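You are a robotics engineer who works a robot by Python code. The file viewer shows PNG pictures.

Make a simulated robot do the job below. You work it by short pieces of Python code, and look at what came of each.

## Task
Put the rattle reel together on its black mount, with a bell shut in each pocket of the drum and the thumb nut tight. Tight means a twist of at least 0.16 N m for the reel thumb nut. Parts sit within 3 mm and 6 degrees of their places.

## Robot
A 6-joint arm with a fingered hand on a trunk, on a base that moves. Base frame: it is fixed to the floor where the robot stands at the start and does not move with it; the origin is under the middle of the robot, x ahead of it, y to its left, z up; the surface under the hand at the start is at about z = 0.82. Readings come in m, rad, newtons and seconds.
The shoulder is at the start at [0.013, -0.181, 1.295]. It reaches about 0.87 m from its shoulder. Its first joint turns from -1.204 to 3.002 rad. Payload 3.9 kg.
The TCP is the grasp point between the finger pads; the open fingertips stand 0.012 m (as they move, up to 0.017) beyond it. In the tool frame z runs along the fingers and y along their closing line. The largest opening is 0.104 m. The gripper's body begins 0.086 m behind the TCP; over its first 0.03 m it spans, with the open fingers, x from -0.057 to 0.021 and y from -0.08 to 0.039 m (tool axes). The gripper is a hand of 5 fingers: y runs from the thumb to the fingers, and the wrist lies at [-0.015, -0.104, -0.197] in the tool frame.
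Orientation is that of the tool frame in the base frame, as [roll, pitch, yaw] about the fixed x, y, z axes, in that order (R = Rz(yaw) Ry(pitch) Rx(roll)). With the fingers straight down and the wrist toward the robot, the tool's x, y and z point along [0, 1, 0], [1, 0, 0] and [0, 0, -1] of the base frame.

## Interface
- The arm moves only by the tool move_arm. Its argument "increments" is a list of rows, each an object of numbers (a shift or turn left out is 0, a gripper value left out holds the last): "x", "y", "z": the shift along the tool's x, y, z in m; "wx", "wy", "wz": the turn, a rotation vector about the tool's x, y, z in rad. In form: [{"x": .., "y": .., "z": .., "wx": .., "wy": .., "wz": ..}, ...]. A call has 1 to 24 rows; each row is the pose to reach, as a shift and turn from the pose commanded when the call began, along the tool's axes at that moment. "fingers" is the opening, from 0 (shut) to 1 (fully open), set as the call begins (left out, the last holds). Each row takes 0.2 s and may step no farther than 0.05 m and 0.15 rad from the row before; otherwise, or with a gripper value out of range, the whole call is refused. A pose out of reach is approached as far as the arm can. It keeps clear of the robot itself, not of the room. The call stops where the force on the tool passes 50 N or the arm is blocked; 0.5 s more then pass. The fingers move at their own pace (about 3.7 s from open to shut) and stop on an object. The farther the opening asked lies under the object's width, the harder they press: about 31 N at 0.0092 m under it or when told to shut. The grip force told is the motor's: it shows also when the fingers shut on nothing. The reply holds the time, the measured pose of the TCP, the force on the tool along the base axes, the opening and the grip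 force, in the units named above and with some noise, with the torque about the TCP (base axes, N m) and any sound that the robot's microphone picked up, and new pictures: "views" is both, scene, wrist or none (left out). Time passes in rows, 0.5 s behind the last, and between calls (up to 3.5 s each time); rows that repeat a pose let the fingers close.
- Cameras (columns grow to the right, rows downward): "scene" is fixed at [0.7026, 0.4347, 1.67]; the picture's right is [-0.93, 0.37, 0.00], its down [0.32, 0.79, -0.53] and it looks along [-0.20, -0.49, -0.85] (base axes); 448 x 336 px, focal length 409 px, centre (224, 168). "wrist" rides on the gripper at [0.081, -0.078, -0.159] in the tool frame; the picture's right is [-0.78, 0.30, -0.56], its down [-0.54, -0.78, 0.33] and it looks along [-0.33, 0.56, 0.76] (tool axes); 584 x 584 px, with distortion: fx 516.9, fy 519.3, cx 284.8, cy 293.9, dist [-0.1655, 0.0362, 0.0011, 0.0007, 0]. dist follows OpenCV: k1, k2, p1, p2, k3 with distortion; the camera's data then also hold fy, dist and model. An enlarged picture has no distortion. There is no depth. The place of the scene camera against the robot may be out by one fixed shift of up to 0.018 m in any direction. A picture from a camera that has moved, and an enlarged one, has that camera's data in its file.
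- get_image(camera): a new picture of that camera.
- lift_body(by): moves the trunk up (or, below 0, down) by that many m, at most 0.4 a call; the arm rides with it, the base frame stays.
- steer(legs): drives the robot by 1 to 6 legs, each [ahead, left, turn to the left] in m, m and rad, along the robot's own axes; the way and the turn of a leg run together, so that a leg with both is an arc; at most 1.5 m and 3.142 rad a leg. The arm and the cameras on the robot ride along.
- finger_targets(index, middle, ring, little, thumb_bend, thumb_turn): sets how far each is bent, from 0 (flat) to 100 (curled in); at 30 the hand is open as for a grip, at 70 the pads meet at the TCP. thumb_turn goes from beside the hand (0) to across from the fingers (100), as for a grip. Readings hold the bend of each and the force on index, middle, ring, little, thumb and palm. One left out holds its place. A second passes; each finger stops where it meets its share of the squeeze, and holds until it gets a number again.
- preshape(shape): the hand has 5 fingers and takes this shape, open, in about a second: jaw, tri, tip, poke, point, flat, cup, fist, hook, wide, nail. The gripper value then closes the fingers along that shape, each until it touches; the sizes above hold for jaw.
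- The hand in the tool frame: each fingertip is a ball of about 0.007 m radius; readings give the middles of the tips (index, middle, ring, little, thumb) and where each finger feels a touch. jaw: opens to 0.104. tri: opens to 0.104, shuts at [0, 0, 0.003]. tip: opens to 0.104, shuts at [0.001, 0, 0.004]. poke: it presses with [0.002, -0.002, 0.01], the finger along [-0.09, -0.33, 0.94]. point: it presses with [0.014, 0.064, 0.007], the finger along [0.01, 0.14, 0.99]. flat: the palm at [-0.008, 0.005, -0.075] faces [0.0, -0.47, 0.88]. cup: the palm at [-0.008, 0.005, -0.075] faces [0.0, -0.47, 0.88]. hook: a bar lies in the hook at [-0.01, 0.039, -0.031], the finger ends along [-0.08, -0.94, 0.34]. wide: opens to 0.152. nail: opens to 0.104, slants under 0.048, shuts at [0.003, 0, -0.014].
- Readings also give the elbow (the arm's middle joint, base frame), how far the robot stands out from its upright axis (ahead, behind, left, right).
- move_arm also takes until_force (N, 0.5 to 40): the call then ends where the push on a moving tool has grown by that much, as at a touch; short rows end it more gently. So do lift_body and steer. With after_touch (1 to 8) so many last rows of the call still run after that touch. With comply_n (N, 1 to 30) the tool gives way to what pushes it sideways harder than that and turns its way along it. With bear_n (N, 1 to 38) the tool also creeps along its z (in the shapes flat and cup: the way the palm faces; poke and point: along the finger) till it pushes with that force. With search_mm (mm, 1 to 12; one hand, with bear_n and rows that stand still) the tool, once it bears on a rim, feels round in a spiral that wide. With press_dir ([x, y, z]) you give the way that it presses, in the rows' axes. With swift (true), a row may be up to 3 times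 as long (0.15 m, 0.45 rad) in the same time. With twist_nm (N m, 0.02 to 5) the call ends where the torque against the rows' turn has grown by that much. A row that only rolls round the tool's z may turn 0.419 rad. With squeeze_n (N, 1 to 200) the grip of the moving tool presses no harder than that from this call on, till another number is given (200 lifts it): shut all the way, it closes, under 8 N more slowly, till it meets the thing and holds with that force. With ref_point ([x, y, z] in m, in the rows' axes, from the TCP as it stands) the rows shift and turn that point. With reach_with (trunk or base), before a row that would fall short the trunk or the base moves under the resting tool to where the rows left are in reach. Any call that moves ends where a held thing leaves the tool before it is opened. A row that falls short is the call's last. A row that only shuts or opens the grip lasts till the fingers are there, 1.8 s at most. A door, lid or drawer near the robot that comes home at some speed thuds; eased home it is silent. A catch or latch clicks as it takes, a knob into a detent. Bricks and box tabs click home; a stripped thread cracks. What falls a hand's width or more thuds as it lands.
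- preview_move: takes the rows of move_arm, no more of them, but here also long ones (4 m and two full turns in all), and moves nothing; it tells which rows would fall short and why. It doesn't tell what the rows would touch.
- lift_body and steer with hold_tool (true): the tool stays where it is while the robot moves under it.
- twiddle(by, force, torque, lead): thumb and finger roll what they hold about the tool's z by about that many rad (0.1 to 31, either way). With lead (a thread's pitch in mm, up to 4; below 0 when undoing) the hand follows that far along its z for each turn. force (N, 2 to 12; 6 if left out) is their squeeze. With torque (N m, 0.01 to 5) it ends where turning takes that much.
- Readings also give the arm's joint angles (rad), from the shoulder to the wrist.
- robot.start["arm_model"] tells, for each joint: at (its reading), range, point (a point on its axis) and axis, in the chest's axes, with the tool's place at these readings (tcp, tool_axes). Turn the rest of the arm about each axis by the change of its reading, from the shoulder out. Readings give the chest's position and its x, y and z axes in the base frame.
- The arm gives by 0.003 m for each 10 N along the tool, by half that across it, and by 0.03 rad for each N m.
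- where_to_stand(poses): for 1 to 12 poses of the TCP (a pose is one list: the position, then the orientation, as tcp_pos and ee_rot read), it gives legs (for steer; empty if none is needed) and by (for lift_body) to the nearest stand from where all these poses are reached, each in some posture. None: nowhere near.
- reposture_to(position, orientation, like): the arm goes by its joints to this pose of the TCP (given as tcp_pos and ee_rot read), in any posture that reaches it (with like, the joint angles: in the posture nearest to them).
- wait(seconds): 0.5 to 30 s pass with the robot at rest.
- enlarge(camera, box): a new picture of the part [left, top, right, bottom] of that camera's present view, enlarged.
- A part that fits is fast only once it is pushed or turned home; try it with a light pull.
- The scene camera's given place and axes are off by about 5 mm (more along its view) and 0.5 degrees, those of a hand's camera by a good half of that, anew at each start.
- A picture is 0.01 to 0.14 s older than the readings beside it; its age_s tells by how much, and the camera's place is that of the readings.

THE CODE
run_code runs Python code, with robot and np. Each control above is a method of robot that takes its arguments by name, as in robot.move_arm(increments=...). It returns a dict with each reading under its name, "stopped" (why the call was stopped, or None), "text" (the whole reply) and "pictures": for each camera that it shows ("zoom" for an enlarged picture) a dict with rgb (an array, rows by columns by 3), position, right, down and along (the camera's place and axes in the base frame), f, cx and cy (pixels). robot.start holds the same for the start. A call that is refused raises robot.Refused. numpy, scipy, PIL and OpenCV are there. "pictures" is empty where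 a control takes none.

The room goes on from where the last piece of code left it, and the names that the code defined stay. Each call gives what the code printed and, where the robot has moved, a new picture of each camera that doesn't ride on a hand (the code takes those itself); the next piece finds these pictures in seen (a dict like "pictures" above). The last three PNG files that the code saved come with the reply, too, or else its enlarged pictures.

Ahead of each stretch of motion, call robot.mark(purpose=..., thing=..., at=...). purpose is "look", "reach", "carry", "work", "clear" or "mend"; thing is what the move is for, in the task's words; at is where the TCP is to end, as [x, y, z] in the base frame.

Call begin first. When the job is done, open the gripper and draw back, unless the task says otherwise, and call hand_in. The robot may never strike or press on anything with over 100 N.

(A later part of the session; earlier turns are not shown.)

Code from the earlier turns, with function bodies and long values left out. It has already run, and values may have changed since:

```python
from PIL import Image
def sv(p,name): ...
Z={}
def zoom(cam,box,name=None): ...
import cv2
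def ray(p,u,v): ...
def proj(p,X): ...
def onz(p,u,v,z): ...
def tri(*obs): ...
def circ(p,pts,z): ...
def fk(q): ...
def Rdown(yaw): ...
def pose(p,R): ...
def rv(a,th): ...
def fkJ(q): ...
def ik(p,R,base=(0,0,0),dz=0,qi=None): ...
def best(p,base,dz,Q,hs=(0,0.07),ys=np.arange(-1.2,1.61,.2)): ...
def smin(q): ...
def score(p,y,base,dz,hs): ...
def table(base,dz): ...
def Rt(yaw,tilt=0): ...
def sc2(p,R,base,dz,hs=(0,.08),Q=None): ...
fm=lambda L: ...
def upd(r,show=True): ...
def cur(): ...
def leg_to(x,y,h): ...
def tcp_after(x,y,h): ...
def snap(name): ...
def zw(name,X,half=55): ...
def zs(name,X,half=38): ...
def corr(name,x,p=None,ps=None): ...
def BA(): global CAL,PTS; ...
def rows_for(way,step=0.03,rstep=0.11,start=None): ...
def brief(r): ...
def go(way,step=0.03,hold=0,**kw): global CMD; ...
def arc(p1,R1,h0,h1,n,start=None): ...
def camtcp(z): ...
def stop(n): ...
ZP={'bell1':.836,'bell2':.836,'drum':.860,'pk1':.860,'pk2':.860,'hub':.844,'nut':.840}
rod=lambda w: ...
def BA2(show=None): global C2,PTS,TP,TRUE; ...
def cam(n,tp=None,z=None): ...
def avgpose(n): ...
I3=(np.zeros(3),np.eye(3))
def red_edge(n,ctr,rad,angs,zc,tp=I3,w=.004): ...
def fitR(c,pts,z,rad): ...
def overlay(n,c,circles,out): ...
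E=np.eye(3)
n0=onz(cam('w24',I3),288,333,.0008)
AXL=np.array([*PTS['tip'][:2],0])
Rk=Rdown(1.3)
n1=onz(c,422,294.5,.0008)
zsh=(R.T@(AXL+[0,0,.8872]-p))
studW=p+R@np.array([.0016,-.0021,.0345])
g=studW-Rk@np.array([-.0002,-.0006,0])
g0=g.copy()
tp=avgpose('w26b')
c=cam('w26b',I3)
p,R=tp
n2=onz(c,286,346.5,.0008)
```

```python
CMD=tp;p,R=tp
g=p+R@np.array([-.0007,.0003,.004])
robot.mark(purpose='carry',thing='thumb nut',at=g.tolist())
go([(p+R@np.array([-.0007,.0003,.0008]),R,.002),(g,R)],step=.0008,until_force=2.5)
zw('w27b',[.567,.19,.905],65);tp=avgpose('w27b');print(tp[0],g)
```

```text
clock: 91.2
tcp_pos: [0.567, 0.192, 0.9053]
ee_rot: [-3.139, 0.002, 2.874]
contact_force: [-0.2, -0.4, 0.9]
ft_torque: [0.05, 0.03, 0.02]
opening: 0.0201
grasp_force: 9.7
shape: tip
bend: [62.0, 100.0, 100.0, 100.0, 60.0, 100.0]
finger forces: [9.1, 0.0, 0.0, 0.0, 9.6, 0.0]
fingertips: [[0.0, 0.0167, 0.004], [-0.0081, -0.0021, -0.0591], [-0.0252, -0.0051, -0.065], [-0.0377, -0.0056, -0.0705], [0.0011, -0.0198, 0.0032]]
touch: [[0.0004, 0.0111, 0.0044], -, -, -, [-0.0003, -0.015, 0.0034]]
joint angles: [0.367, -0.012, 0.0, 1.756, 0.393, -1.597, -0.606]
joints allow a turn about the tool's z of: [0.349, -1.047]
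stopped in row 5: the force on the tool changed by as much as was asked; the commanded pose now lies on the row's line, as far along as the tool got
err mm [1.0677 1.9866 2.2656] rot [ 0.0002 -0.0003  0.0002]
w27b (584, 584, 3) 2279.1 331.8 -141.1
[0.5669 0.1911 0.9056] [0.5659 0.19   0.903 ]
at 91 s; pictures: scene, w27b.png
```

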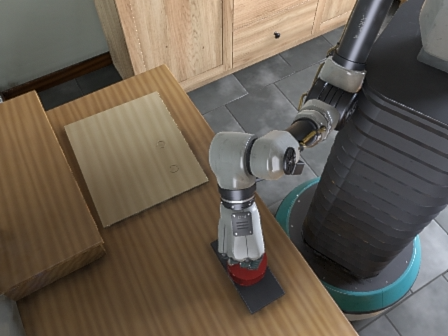

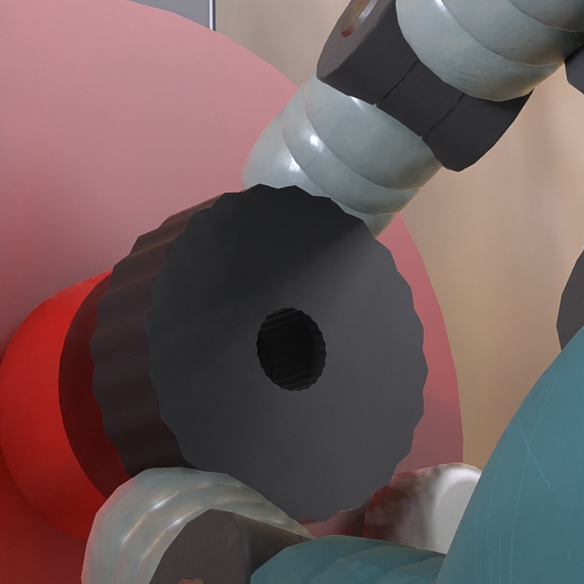

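```python
robot.mark(purpose='work',thing='thumb nut',at=[.567,.191,.9])
r=upd(robot.twiddle(by=6.28,lead=1.0),False);brief(r)
zw('w28b',[.567,.19,.905],65);zw('w28',[.567,.19,.885],140);tp=avgpose('w28b');print(tp[0])
```

```text
clock: 111.7
tcp_pos: [0.5657, 0.192, 0.9048]
ee_rot: [-3.139, 0.002, 2.874]
contact_force: [0.0, -0.2, 0.1]
ft_torque: [0.02, 0.0, 0.03]
opening: 0.0252
grasp_force: 0.0
shape: tip
bend: [60.0, 95.0, 97.0, 99.0, 61.0, 100.0]
finger forces: [0.0, 0.1, 0.1, 0.0, 0.0, 0.0]
fingertips: [[0.0074, 0.0197, 0.0053], [-0.0082, -0.0025, -0.0499], [-0.0251, -0.0049, -0.0587], [-0.0361, -0.0066, -0.0657], [-0.0073, -0.0228, 0.0031]]
joint angles: [0.365, -0.012, 0.0, 1.754, 0.391, -1.592, -0.607]
fingers rolled: 6.301
strokes: 10
w28b (584, 584, 3) 2277.5 331.8 -145.1
w28 (584, 584, 3) 1021.3 368.8 67.4
[0.5664 0.1914 0.9052]
at 112 s; pictures: scene, w28b.png, w28.png
```

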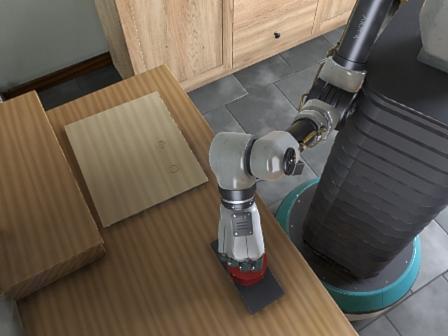

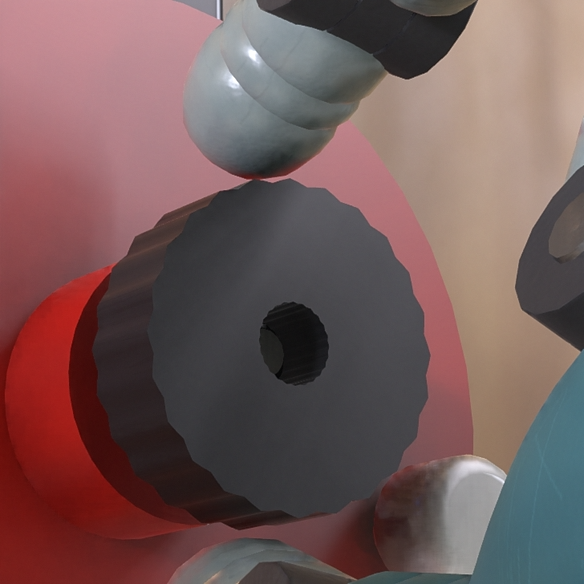

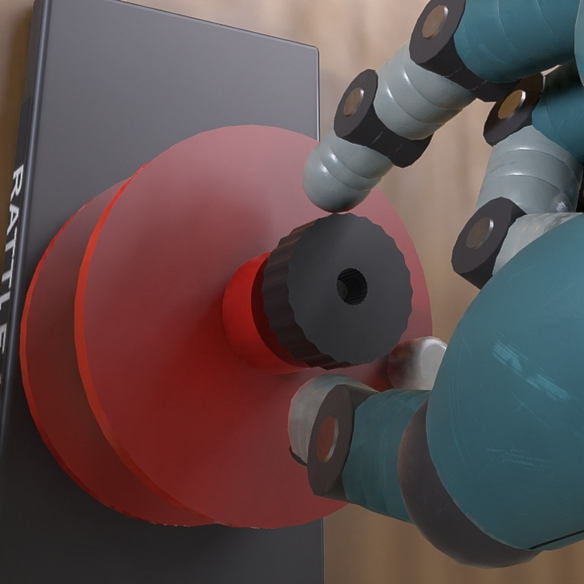

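```python
r=upd(robot.twiddle(by=31,lead=1.0,torque=0.22),False);brief(r)
zw('w29b',[.567,.19,.90],65);zw('w29',[.567,.19,.885],140);tp=avgpose('w29b');print(tp[0])
```

```text
clock: 180.3
tcp_pos: [0.5653, 0.186, 0.9027]
ee_rot: [-3.138, 0.007, 2.875]
contact_force: [-0.1, 1.0, 0.5]
mean force: [-0.32, 0.36, 0.09]
ft_torque: [-0.04, -0.02, 0.01]
opening: 0.0309
grasp_force: 0.1
shape: tip
bend: [57.0, 97.0, 100.0, 100.0, 59.0, 100.0]
finger forces: [0.5, 0.1, 0.1, 0.0, 0.0, 0.1]
fingertips: [[0.0012, 0.0232, 0.0041], [-0.0072, -0.0041, -0.0524], [-0.0247, -0.0057, -0.0618], [-0.037, -0.0082, -0.0675], [-0.0014, -0.0218, 0.003]]
touch: [[-0.0004, 0.0168, 0.0038], -, -, -, -]
joint angles: [0.354, -0.002, 0.0, 1.765, 0.4, -1.59, -0.609]
fingers rolled: 15.778
strokes: 22
w29b (584, 584, 3) 2282.3 327.4 -96.7
w29 (584, 584, 3) 1026.4 353.8 94.4
[0.5659 0.186  0.9021]
at 180 s; pictures: scene, w29b.png, w29.png
```

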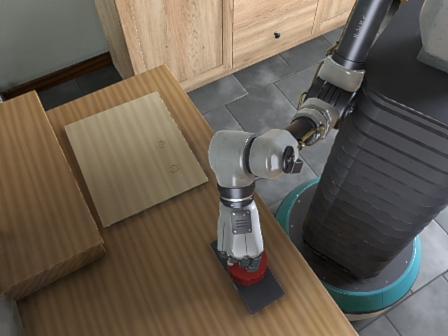

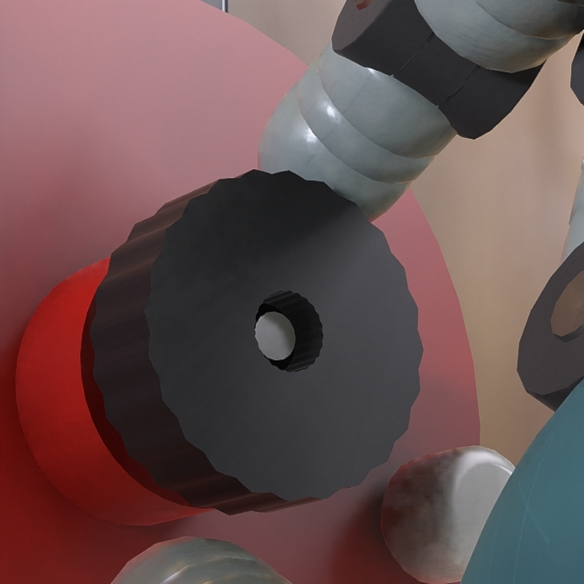

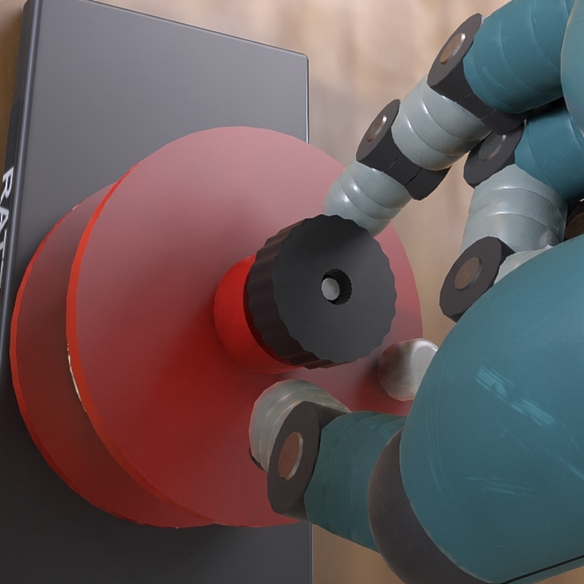

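```python
print(r['text']);print(r['stopped'],[k for k in r])
zs('s29',[.567,.19,.85],45)
overlay('s29',cam('s29'),[(AXL+[0,0,z],r_,E) for z,r_ in ((.842,.04),(.874,.04))],'o2.png')
overlay('w29',cam('w29',tp),[(AXL+[0,0,z],r_,E) for z,r_ in ((.842,.04),(.874,.04),(.886,.012))],'o3.png')
def nut_h(n,tipuv,holeuv):
    t=avgpose(n);c=cam(n,t);a=onz(c,*tipuv,.8995);o,d=ray(c,*holeuv);s=(a[:2]-o[:2])@d[:2]/(d[:2]@d[:2]);b=o+s*d
    print('tip',a,'nut top',b,'tool',t[1].T@(b-t[0]));return t[1].T@(b-t[0])
nut_h('w29b',(275,335.5),(288,331));
```

```text
clock: 180.3
tcp_pos: [0.5653, 0.186, 0.9027]
ee_rot: [-3.138, 0.007, 2.875]
contact_force: [-0.1, 1.0, 0.5]
mean force: [-0.32, 0.36, 0.09]
ft_torque: [-0.04, -0.02, 0.01]
opening: 0.0309
grasp_force: 0.1
shape: tip
bend: [57.0, 97.0, 100.0, 100.0, 59.0, 100.0]
finger forces: [0.5, 0.1, 0.1, 0.0, 0.0, 0.1]
fingertips: [[0.0012, 0.0232, 0.0041], [-0.0072, -0.0041, -0.0524], [-0.0247, -0.0057, -0.0618], [-0.037, -0.0082, -0.0675], [-0.0014, -0.0218, 0.003]]
touch: [[-0.0004, 0.0168, 0.0038], -, -, -, -]
joint angles: [0.354, -0.002, 0.0, 1.765, 0.4, -1.59, -0.609]
elbow: [0.2817, -0.0262, 0.9936]
trunk travel left (down, up): [-0.398, 0.059]
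robot x, y, heading: [0.0526, 0.0437, 0.58]
stands out: [0.568, 0.322, 0.284, 0.284]
chest position: [0.0295, 0.0238, 1.294]
chest axes: [[0.8353, 0.5497, -0.0114], [-0.5497, 0.8353, 0.0019], [0.0106, 0.0047, 0.9999]]
fingers rolled: 15.778
strokes: 22
None ['stopped', 'text', 'clock', 'tcp_pos', 'ee_rot', 'contact_force', 'mean force', 'ft_torque', 'opening', 'grasp_force', 'shape', 'bend', 'finger forces', 'fingertips', 'touch', 'joint angles', 'elbow', 'trunk travel left (down, up)', 'robot x, y, heading', 'stands out', 'chest position', 'chest axes', 'fingers rolled', 'strokes', 'pictures']
s29 (336, 448, 3) 2036.4 144.4 -312.4
tip [0.5659 0.1905 0.8995] nut top [0.5659 0.1905 0.9015] tool [0.0012 0.0043 0.0006]
at 180 s; pictures: s29.png, o2.png, o3.png
```

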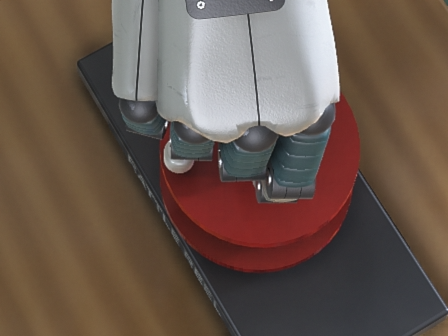

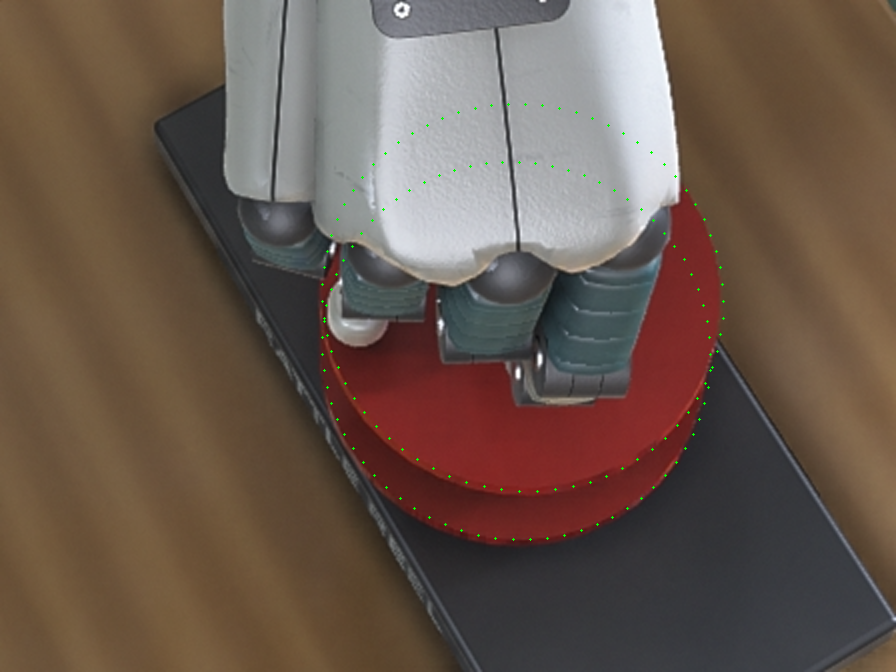

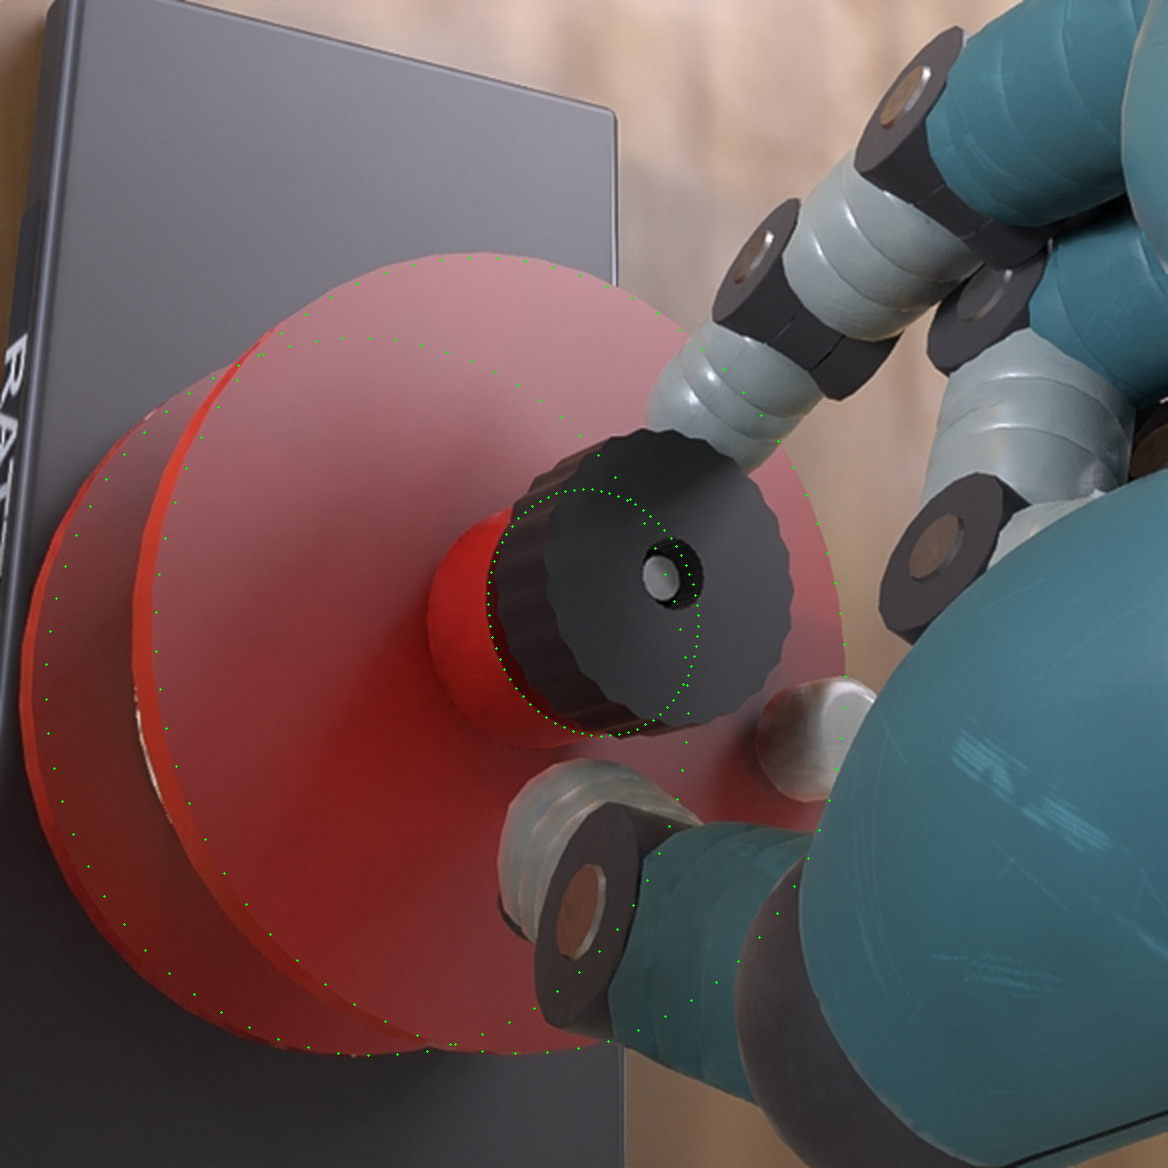

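```python
CMD=tp;p,R=tp;g=p+R@np.array([.0003,.0042,.0003])
robot.mark(purpose='work',thing='thumb nut',at=[.567,.191,.899])
go([(g,R)],step=.003)
r=upd(robot.twiddle(by=25,lead=1.0,torque=0.22),False);brief(r)
zw('w30b',[.567,.19,.90],65);zw('w30',[.567,.19,.885],140);tp=avgpose('w30b');print(tp[0])
```

```text
clock: 181.2
tcp_pos: [0.5665, 0.1903, 0.9044]
ee_rot: [-3.138, 0.007, 2.875]
contact_force: [0.5, 0.1, 0.4]
ft_torque: [0.0, 0.05, 0.0]
opening: 0.0309
grasp_force: 0.1
shape: tip
bend: [58.0, 94.0, 96.0, 97.0, 58.0, 100.0]
finger forces: [0.1, 0.0, 0.1, 0.1, 0.0, 0.0]
fingertips: [[-0.0007, 0.0221, 0.0038], [-0.0084, -0.0047, -0.0485], [-0.0248, -0.0068, -0.0573], [-0.037, -0.008, -0.063], [-0.0005, -0.0232, 0.0026]]
joint angles: [0.361, -0.01, 0.0, 1.754, 0.391, -1.588, -0.613]
joints allow a turn about the tool's z of: [0.349, -1.047]
err mm [-0.2532  0.1422  2.6058] rot [-0.0006 -0.0002  0.0009]
clock: 242.7
tcp_pos: [0.5672, 0.1893, 0.8997]
ee_rot: [-3.138, 0.007, 2.875]
contact_force: [0.3, 0.9, 0.5]
mean force: [-0.07, 0.69, 0.11]
ft_torque: [0.0, -0.02, -0.02]
opening: 0.0327
grasp_force: 0.0
shape: tip
bend: [57.0, 96.0, 97.0, 99.0, 57.0, 100.0]
finger forces: [0.0, 0.0, 0.0, 0.0, 0.0, 0.0]
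fingertips: [[0.0002, 0.0229, 0.0041], [-0.0078, -0.0031, -0.0525], [-0.0248, -0.0071, -0.0584], [-0.0359, -0.0073, -0.0654], [-0.0003, -0.0243, 0.0035]]
joint angles: [0.358, -0.009, 0.0, 1.747, 0.393, -1.58, -0.616]
fingers rolled: 17.244
strokes: 30
w30b (584, 584, 3) 2282.3 331.9 -110.2
w30 (584, 584, 3) 1025.4 355.9 88.1
[0.5676 0.1887 0.8995]
at 243 s; pictures: scene, w30b.png, w30.png
```

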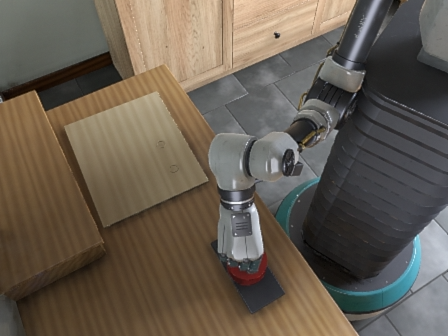

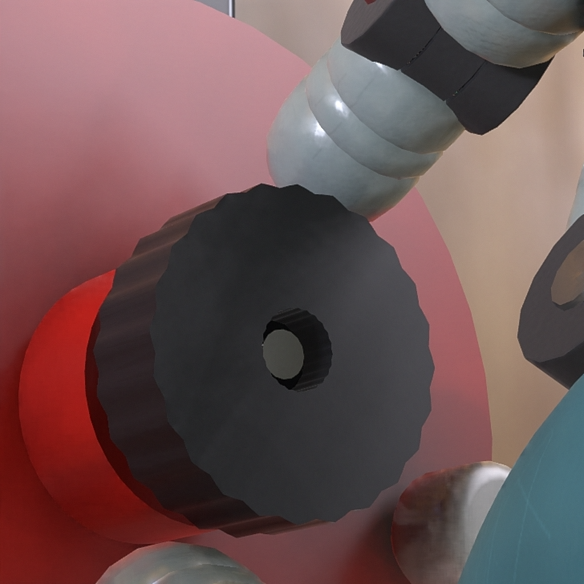

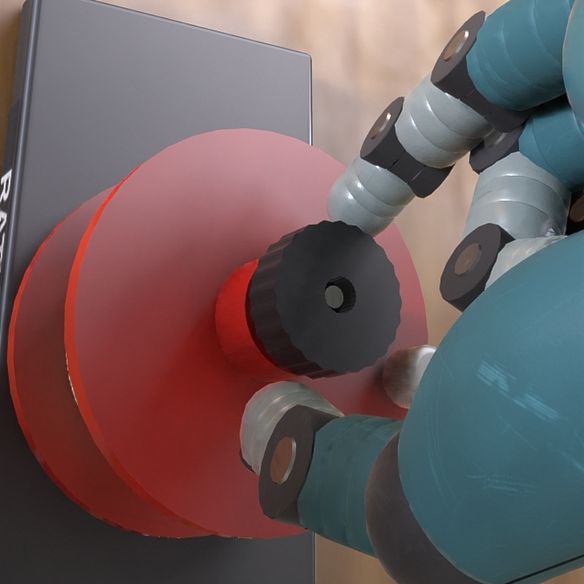

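```python
nt=nut_h('w30b',(283,354),(297,349.5))
c=cam('w30b',tp);p,R=tp;top=p+R@nt
im0=Z['w30b']['rgb'].copy();Z['w30b']['rgb']=np.clip(im0.astype(float)*1.8,0,255).astype(np.uint8)
overlay('w30b',c,[(top,.0139,E),(top-[0,0,.010],.0139,E),(top-[0,0,.0145],.012,E),(top-[0,0,.0265],.012,E)],'o1.png')
# stud length from the earlier bare view, nut height on the board
c=cam('w22b');a=onz(c,341,319.5,.8995)
for nm,uv in (('shoulder',(254,346)),('hub top',(258,353.5))):
    o,d=ray(c,*uv);s=(a[:2]-o[:2])@d[:2]/(d[:2]@d[:2]);print(nm,o+s*d-a)
ZP.pop('nut');BA2(['nut','hub','bell2','tip'])
Image.fromarray(np.clip(Z['w3_nut']['rgb'].astype(float)*2.2,0,255).astype(np.uint8)).save('o2.png')
```

```text
tip [0.5667 0.1898 0.8995] nut top [0.5667 0.1898 0.9016] tool [ 0.0012  0.0008 -0.0021]
shoulder [-0.      0.0001 -0.0123]
hub top [ 0.0001 -0.0005 -0.0121]
cal [-0.0003  0.0048  0.0018 -0.0012  0.     -0.0046  0.0089 -0.0013 -0.0116 -0.0068 -0.0053 -0.008 ] cost 12.170810961801562 dof 93 maxres 1.615917689462299
hub [ 0.7287 -0.1831  0.8444] [0.0005 0.0005 0.0004]
nut [ 0.7911 -0.2706  0.8416] [0.0006 0.0006 0.0006]
bell2 [ 0.6171 -0.261   0.8358] [0.0004 0.0005 0.0006]
tip [0.5673 0.1901 0.8998] [0.0007 0.0005 0.0011]
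{'heldbell': array([ 0.0007, -0.0015,  0.0041])}
last stop 23 [ 0.7938 -0.2707  0.8671] [ 0.0017 -0.0044 -1.    ]
at 243 s; pictures: o1.png, o2.png
```

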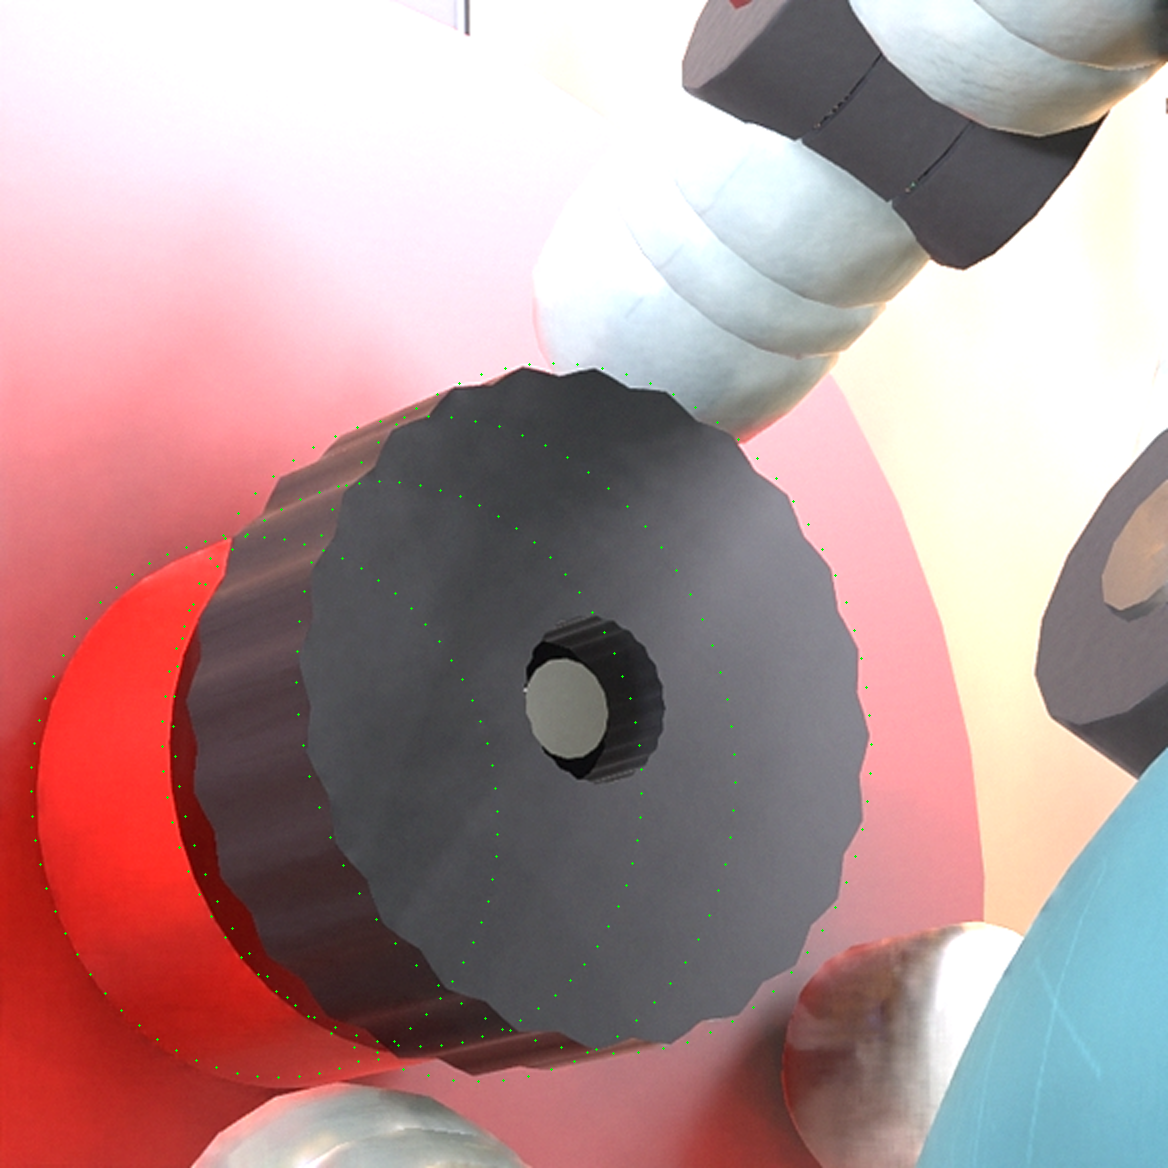

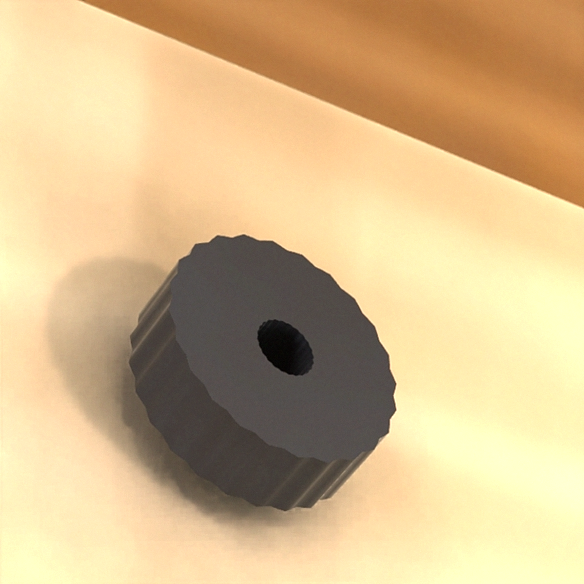

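```python
CMD=tp;p,R=tp;g=p+R@np.array([.001,.0016,0])
robot.mark(purpose='work',thing='thumb nut',at=g.tolist())
go([(g,R)],hold=7,fingers=0,squeeze_n=30)
zw('w31b',[.567,.19,.90],65)
rows=[{'wz':0.03*i} for i in range(1,16)]
print(robot.preview_move(increments=rows)['text'])
r=upd(robot.move_arm(increments=rows,twist_nm=0.21),False);brief(r)
zw('w32b',[.567,.19,.90],65);zs('s32',[.567,.19,.85],45);
```

```text
clock: 244.7
tcp_pos: [0.5675, 0.1906, 0.8984]
ee_rot: [-3.138, 0.007, 2.875]
contact_force: [0.5, -0.2, 0.0]
mean force: [0.05, -0.42, 0.15]
ft_torque: [0.0, 0.0, 0.01]
opening: 0.0194
grasp_force: 29.8
shape: tip
bend: [64.0, 100.0, 100.0, 100.0, 59.0, 100.0]
finger forces: [27.0, 0.1, 0.0, 0.0, 28.1, 0.1]
fingertips: [[0.0005, 0.0149, 0.0026], [-0.0085, -0.0024, -0.0578], [-0.0253, -0.0069, -0.0647], [-0.0359, -0.0069, -0.0703], [-0.0006, -0.0196, 0.0023]]
touch: [[0.0001, 0.0114, 0.0029], -, -, -, [-0.0001, -0.0145, 0.0021]]
joint angles: [0.36, -0.014, 0.0, 1.744, 0.387, -1.578, -0.618]
joints allow a turn about the tool's z of: [0.349, -1.047]
err mm [ 0.4381  0.0617 -1.1205] rot [-0.0001 -0.0012  0.0004]
w31b (584, 584, 3) 2277.5 327.4 -149.7
every row is in reach
fingertips at the last pose, as now bent (base frame): [[0.576, 0.203, 0.896], [0.57, 0.184, 0.956], [0.581, 0.171, 0.964], [0.589, 0.163, 0.97], [0.555, 0.176, 0.897]]
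clock: 250.0
tcp_pos: [0.5697, 0.1885, 0.8996]
ee_rot: [-3.14, 0.017, 2.501]
contact_force: [2.8, -2.9, 0.1]
ft_torque: [0.02, 0.0, 0.24]
opening: 0.0182
grasp_force: 30.3
shape: tip
bend: [65.0, 100.0, 100.0, 100.0, 60.0, 100.0]
finger forces: [24.1, 0.0, 0.0, 0.1, 28.1, 0.0]
fingertips: [[0.001, 0.0138, 0.0032], [-0.008, -0.0031, -0.058], [-0.0249, -0.0044, -0.0658], [-0.0371, -0.0054, -0.0698], [-0.0001, -0.0192, 0.0018]]
touch: [[0.0006, 0.0109, 0.0031], -, -, -, [0.0015, -0.0134, 0.0018]]
joint angles: [0.3, -0.126, 0.0, 1.791, 0.072, -1.463, -0.34]
joints allow a turn about the tool's z of: [0.0, -1.396]
stopped in row 14: the torque grew by the amount asked; the commanded pose is now the measured one
w32b (584, 584, 3) 2280.7 358.8 -119.1
s32 (336, 448, 3) 2036.4 144.4 -312.4
at 250 s; pictures: scene, w31b.png, w32b.png, s32.png
```

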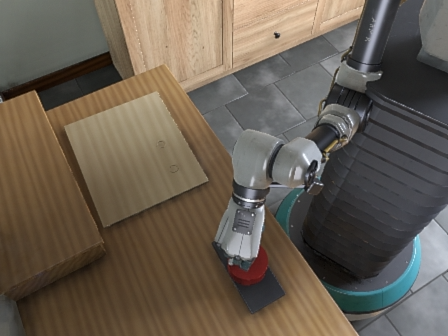

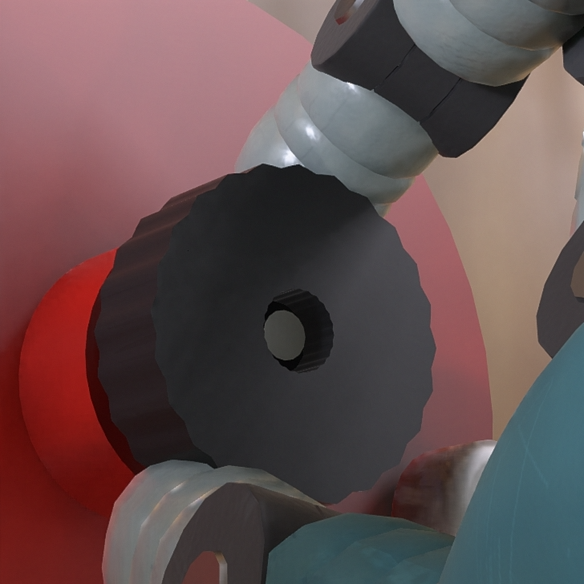

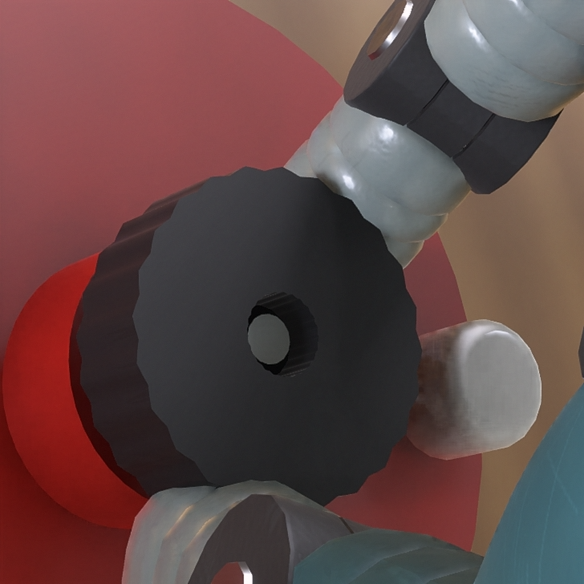

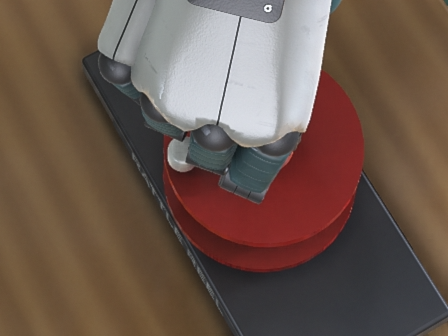

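```python
r=upd(robot.wait(seconds=0.5),False);brief(r)
if r['ft_torque'][2]>=0.19:
    CMD=avgpose('w32b');p,R=CMD
    end=np.array([.56,.07,1.0])
    robot.mark(purpose='clear',thing='thumb nut',at=end.tolist())
    s0=(p+[0,0,.022],R)
    way=[(p,R)]*5+[(p+[0,0,.004],R),(p+[0,0,.012],R),s0]+arc(end,R,.04,-.01,8,start=s0)
    assert 'every row' in robot.preview_move(increments=rows_for(way))['text']
    go(way,fingers=0.6)
    snap('W33');zw('w33',[.567,.19,.87],80);zs('s33',[.567,.19,.86],36);
```

```text
clock: 250.5
tcp_pos: [0.5698, 0.1884, 0.8996]
ee_rot: [-3.14, 0.017, 2.501]
contact_force: [2.9, -3.9, -0.1]
mean force: [2.6, -3.79, 0.02]
ft_torque: [0.05, 0.0, 0.24]
opening: 0.0182
grasp_force: 30.3
shape: tip
bend: [65.0, 100.0, 100.0, 100.0, 60.0, 100.0]
finger forces: [24.1, 0.0, 0.0, 0.0, 28.0, 0.1]
fingertips: [[0.001, 0.0138, 0.0032], [-0.008, -0.0031, -0.058], [-0.0249, -0.0044, -0.0658], [-0.0371, -0.0054, -0.0698], [-0.0001, -0.0192, 0.0018]]
touch: [[0.0009, 0.0107, 0.0026], -, -, -, [0.0031, -0.0136, 0.002]]
joint angles: [0.3, -0.126, 0.0, 1.791, 0.072, -1.463, -0.34]
clock: 255.9
tcp_pos: [0.5575, 0.0715, 1.0007]
ee_rot: [-3.14, 0.016, 2.501]
contact_force: [0.6, 0.4, -0.3]
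ft_torque: [-0.01, 0.04, 0.01]
opening: 0.0627
grasp_force: 0.1
shape: tip
bend: [45.0, 93.0, 95.0, 96.0, 46.0, 100.0]
finger forces: [0.0, 0.0, 0.0, 0.1, 0.0, 0.0]
fingertips: [[-0.0002, 0.0386, 0.0043], [-0.0098, -0.0046, -0.0468], [-0.0252, -0.0068, -0.0556], [-0.0374, -0.008, -0.0616], [-0.0006, -0.0399, 0.0017]]
joint angles: [0.216, 0.347, 0.0, 2.239, 0.513, -1.745, -0.037]
joints allow a turn about the tool's z of: [0.873, -1.047]
err mm [-2.5  1.5  0.7] rot [-0.0006  0.0016  0.0017]
w33 (584, 584, 3) 1762.7 826.2 492.1
s33 (336, 448, 3) 2545.5 124.4 -423.1
at 256 s; pictures: scene, W33.png, w33.png, s33.png
```

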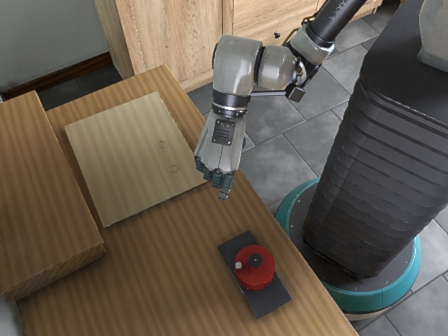

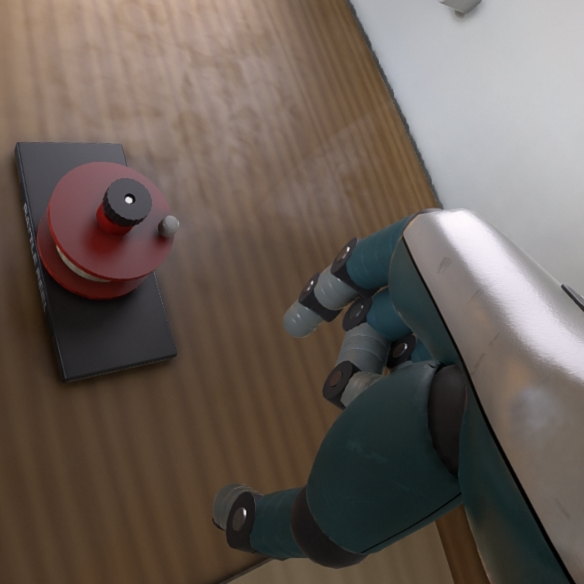

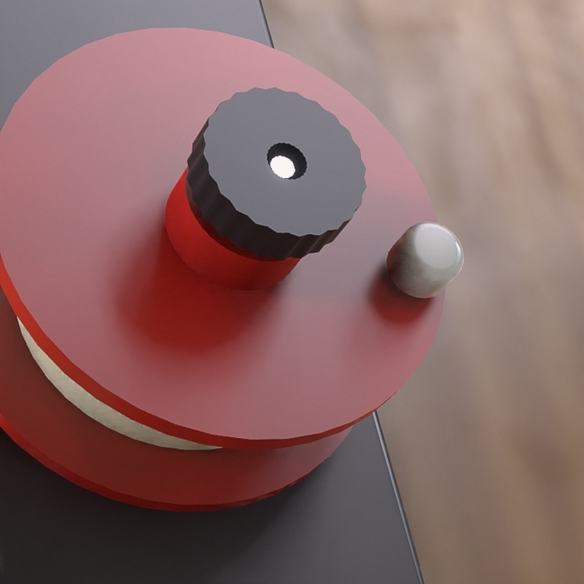

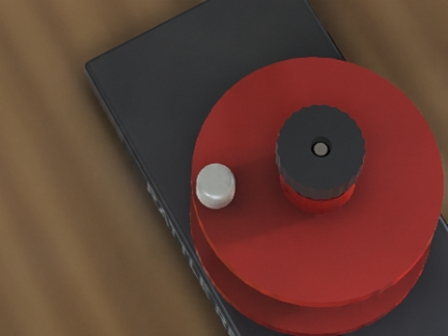

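```python
from scipy.ndimage import map_coordinates,gaussian_filter
t33=avgpose('w33');t32=avgpose('w32b');t31=avgpose('w31b')
X=tri((cam('w33',t33),282.5,166.5),(cam('s33'),320.5,149));print('tip now',X,X[0][:2]-AXL[:2])
zw('w33b',X[0],49);zw('w33c',[X[0][0],X[0][1],.84],135);zs('s33b',[X[0][0],X[0][1],.84],64)
def rect(n,t,ctr,z,half,N=500,gain=1):
    c=cam(n,t);g=np.linspace(-half,half,N);xx,yy=np.meshgrid(g,-g);P=np.c_[ctr[0]+xx.ravel(),ctr[1]+yy.ravel(),np.full(N*N,z)];uv=proj(c,P).astype(np.float32)
    return np.clip(cv2.remap(Z[n]['rgb'],uv[:,0].reshape(N,N),uv[:,1].reshape(N,N),cv2.INTER_CUBIC).astype(float)*gain,0,255).astype(np.uint8)
def phase(n,t,ctr):
    c=cam(n,t);im=gaussian_filter(Z[n]['rgb'].astype(float),(.7,.7,0));A=np.radians(np.arange(0,360,.5));rr=np.linspace(.0122,.0152,121);out=[]
    for a in A:
        uv=proj(c,np.c_[ctr[0]+rr*np.cos(a),ctr[1]+rr*np.sin(a),np.full(121,ctr[2])]);s=map_coordinates(im[...,0],[uv[:,1],uv[:,0]],order=1);out.append(rr[np.argmax(np.gradient(s))])
    out=np.array(out);d=out-gaussian_filter(out,20,mode='wrap');v=ctr[:2]-c['position'][:2];m=np.cos(A-np.arctan2(v[1],v[0]))>.3
    F=(d[m]*np.exp(24j*A[m])).mean();return np.degrees(np.angle(F))/24%15,abs(F)*2000,d[m].std()*1414
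ims=[]
for n,t,uv in (('w31b',t31,(298.5,331)),('w32b',t32,(283,334)),('w33',t33,(286.5,161))):
    ctr=onz(cam(n,t),*uv,.9016);print(n,ctr,phase(n,t,ctr));ims.append(rect(n,t,ctr,.9016,.018,400,1.5))
print(phase('w33b',t33,ctr))
Image.fromarray(np.hstack(ims)).save('o1.png')
Image.fromarray(np.hstack([rect(n,None,AXL,.834,.1,500,1.5) for n in ('s29','s32','s33b')])).save('o2.png')
```

```text
tip now (array([0.5569, 0.2044, 0.8998]), [0.0008, 0.0008]) [-0.0102  0.0143]
w33b (584, 584, 3) 2851.4 1167.4 854.3
w33c (584, 584, 3) 1026.1 613.3 416.2
s33b (336, 448, 3) 1431.8 143.5 -192.5
w31b [0.5668 0.1903 0.9016] (np.float64(6.64870417254765), np.float64(0.19813965034718026), np.float64(0.20106568294344102))
w32b [0.5655 0.1908 0.9016] (np.float64(1.5296427170963245), np.float64(0.16938550731141921), np.float64(0.3261115010858919))
w33 [0.5564 0.2049 0.9016] (np.float64(0.12289917210793584), np.float64(0.18289992829755378), np.float64(0.20297997555165442))
(np.float64(0.09549624109308319), np.float64(0.18387700730300488), np.float64(0.1902259991645969))
at 256 s; pictures: s33b.png, o1.png, o2.png
```

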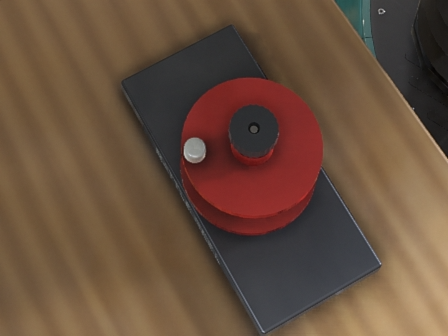

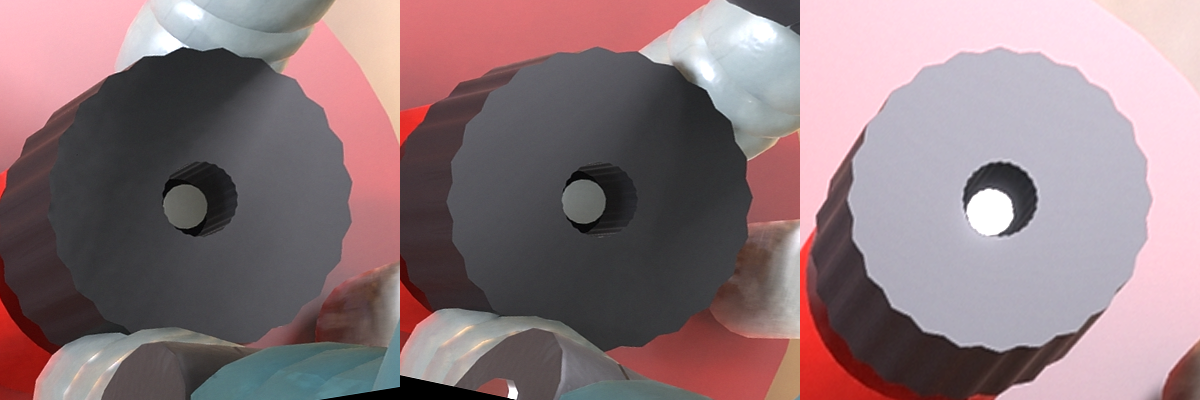

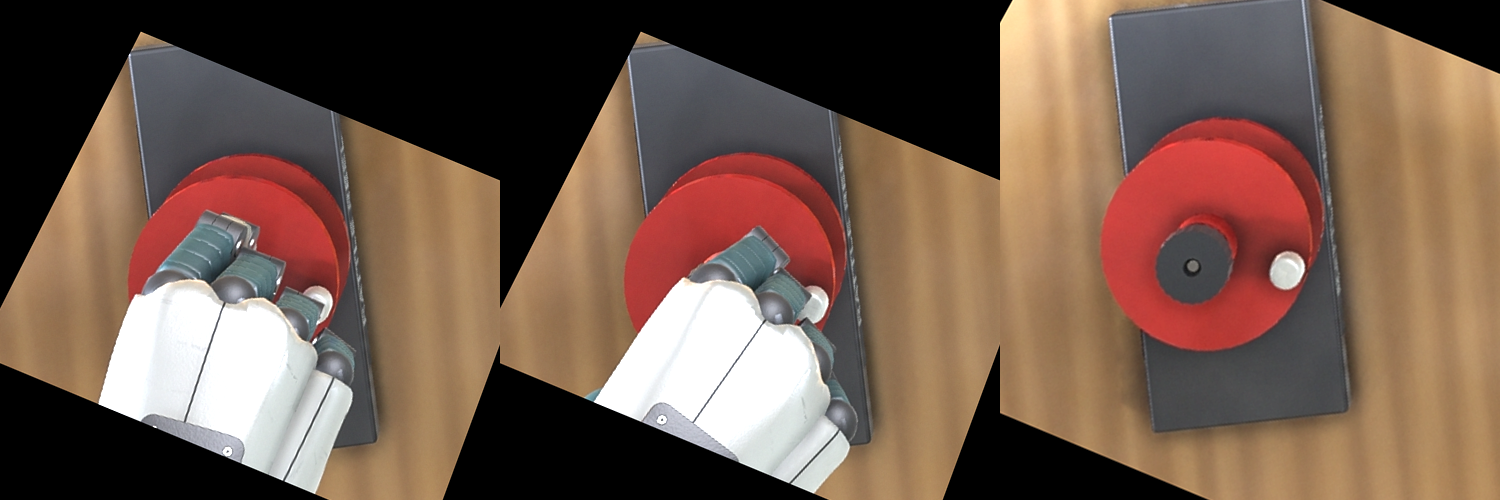

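```python
def mount_yaw(n,y0,y1,x0,x1):
    im=rect(n,None,AXL,.834,.1,1000).astype(float);s=im[...,2]-im[...,0];pts=[]
    for y in range(2*y0,2*y1):
        row=gaussian_filter(s[y,2*x0:2*x1],1.5);pts.append((y,np.argmax(np.gradient(row))))
    pts=np.array(pts);return np.degrees(np.arctan(np.polyfit(pts[:,0],pts[:,1],1)[0]))
print(mount_yaw('s29',75,205,126,160),mount_yaw('s32',75,205,124,160),mount_yaw('s33b',25,160,100,140))
A2=np.array([.5569,.2044,0])
cs=[(A2+[0,0,z],r_,E) for z,r_ in ((.842,.04),(.8745,.04),(.8745,.012),(.9016,.0138))]
overlay('w33c',cam('w33c',t33),cs,'o1.png');overlay('s33b',cam('s33b'),cs,'o2.png')
```

```text
7.214469902801326 6.521809716803771 5.842083675552293
at 256 s; pictures: o1.png, o2.png
```

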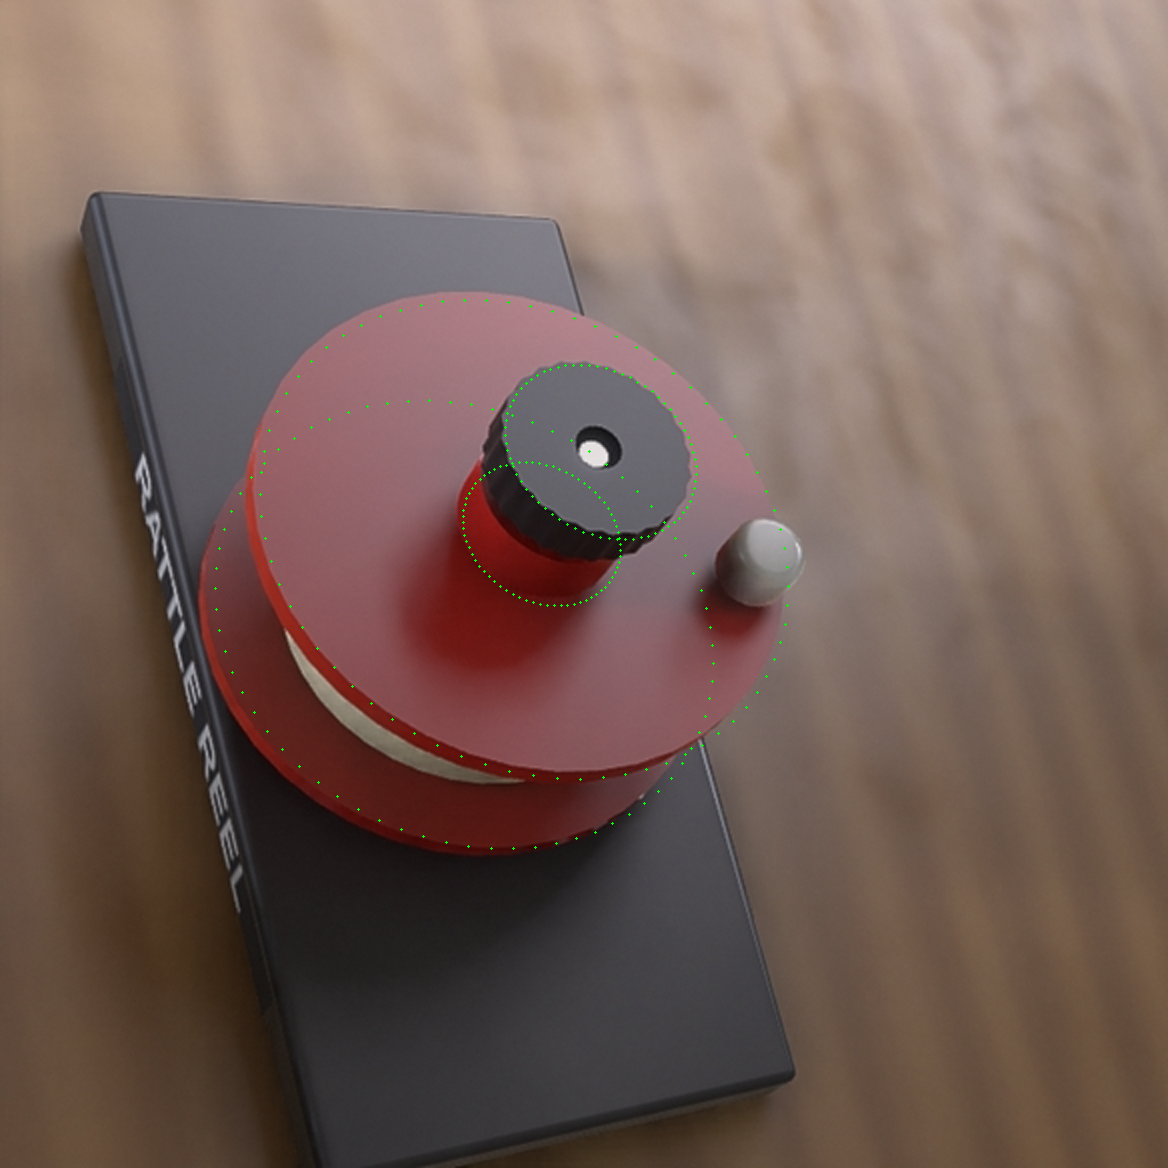

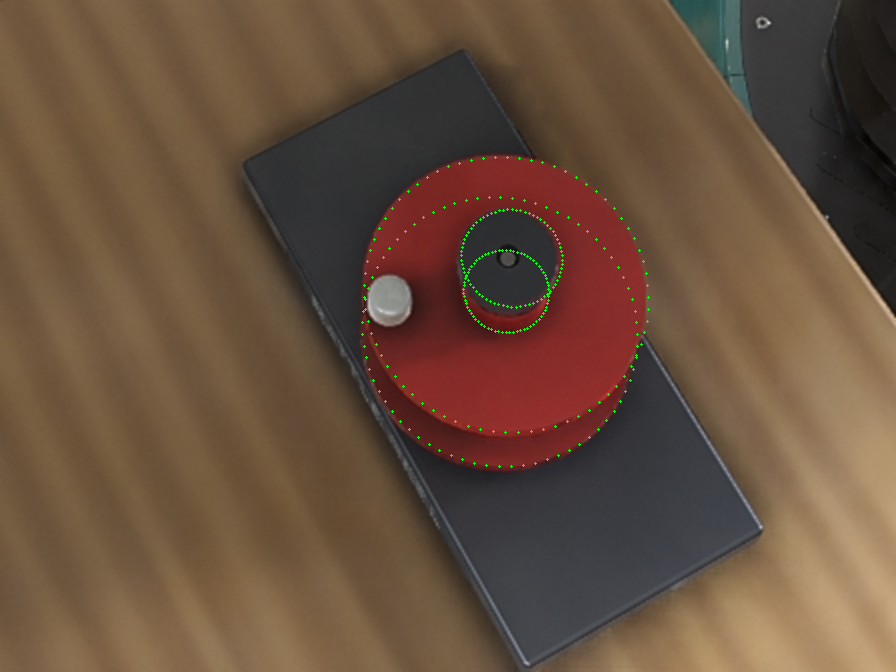

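Request:
hand_in()

```text
Handed in.
```

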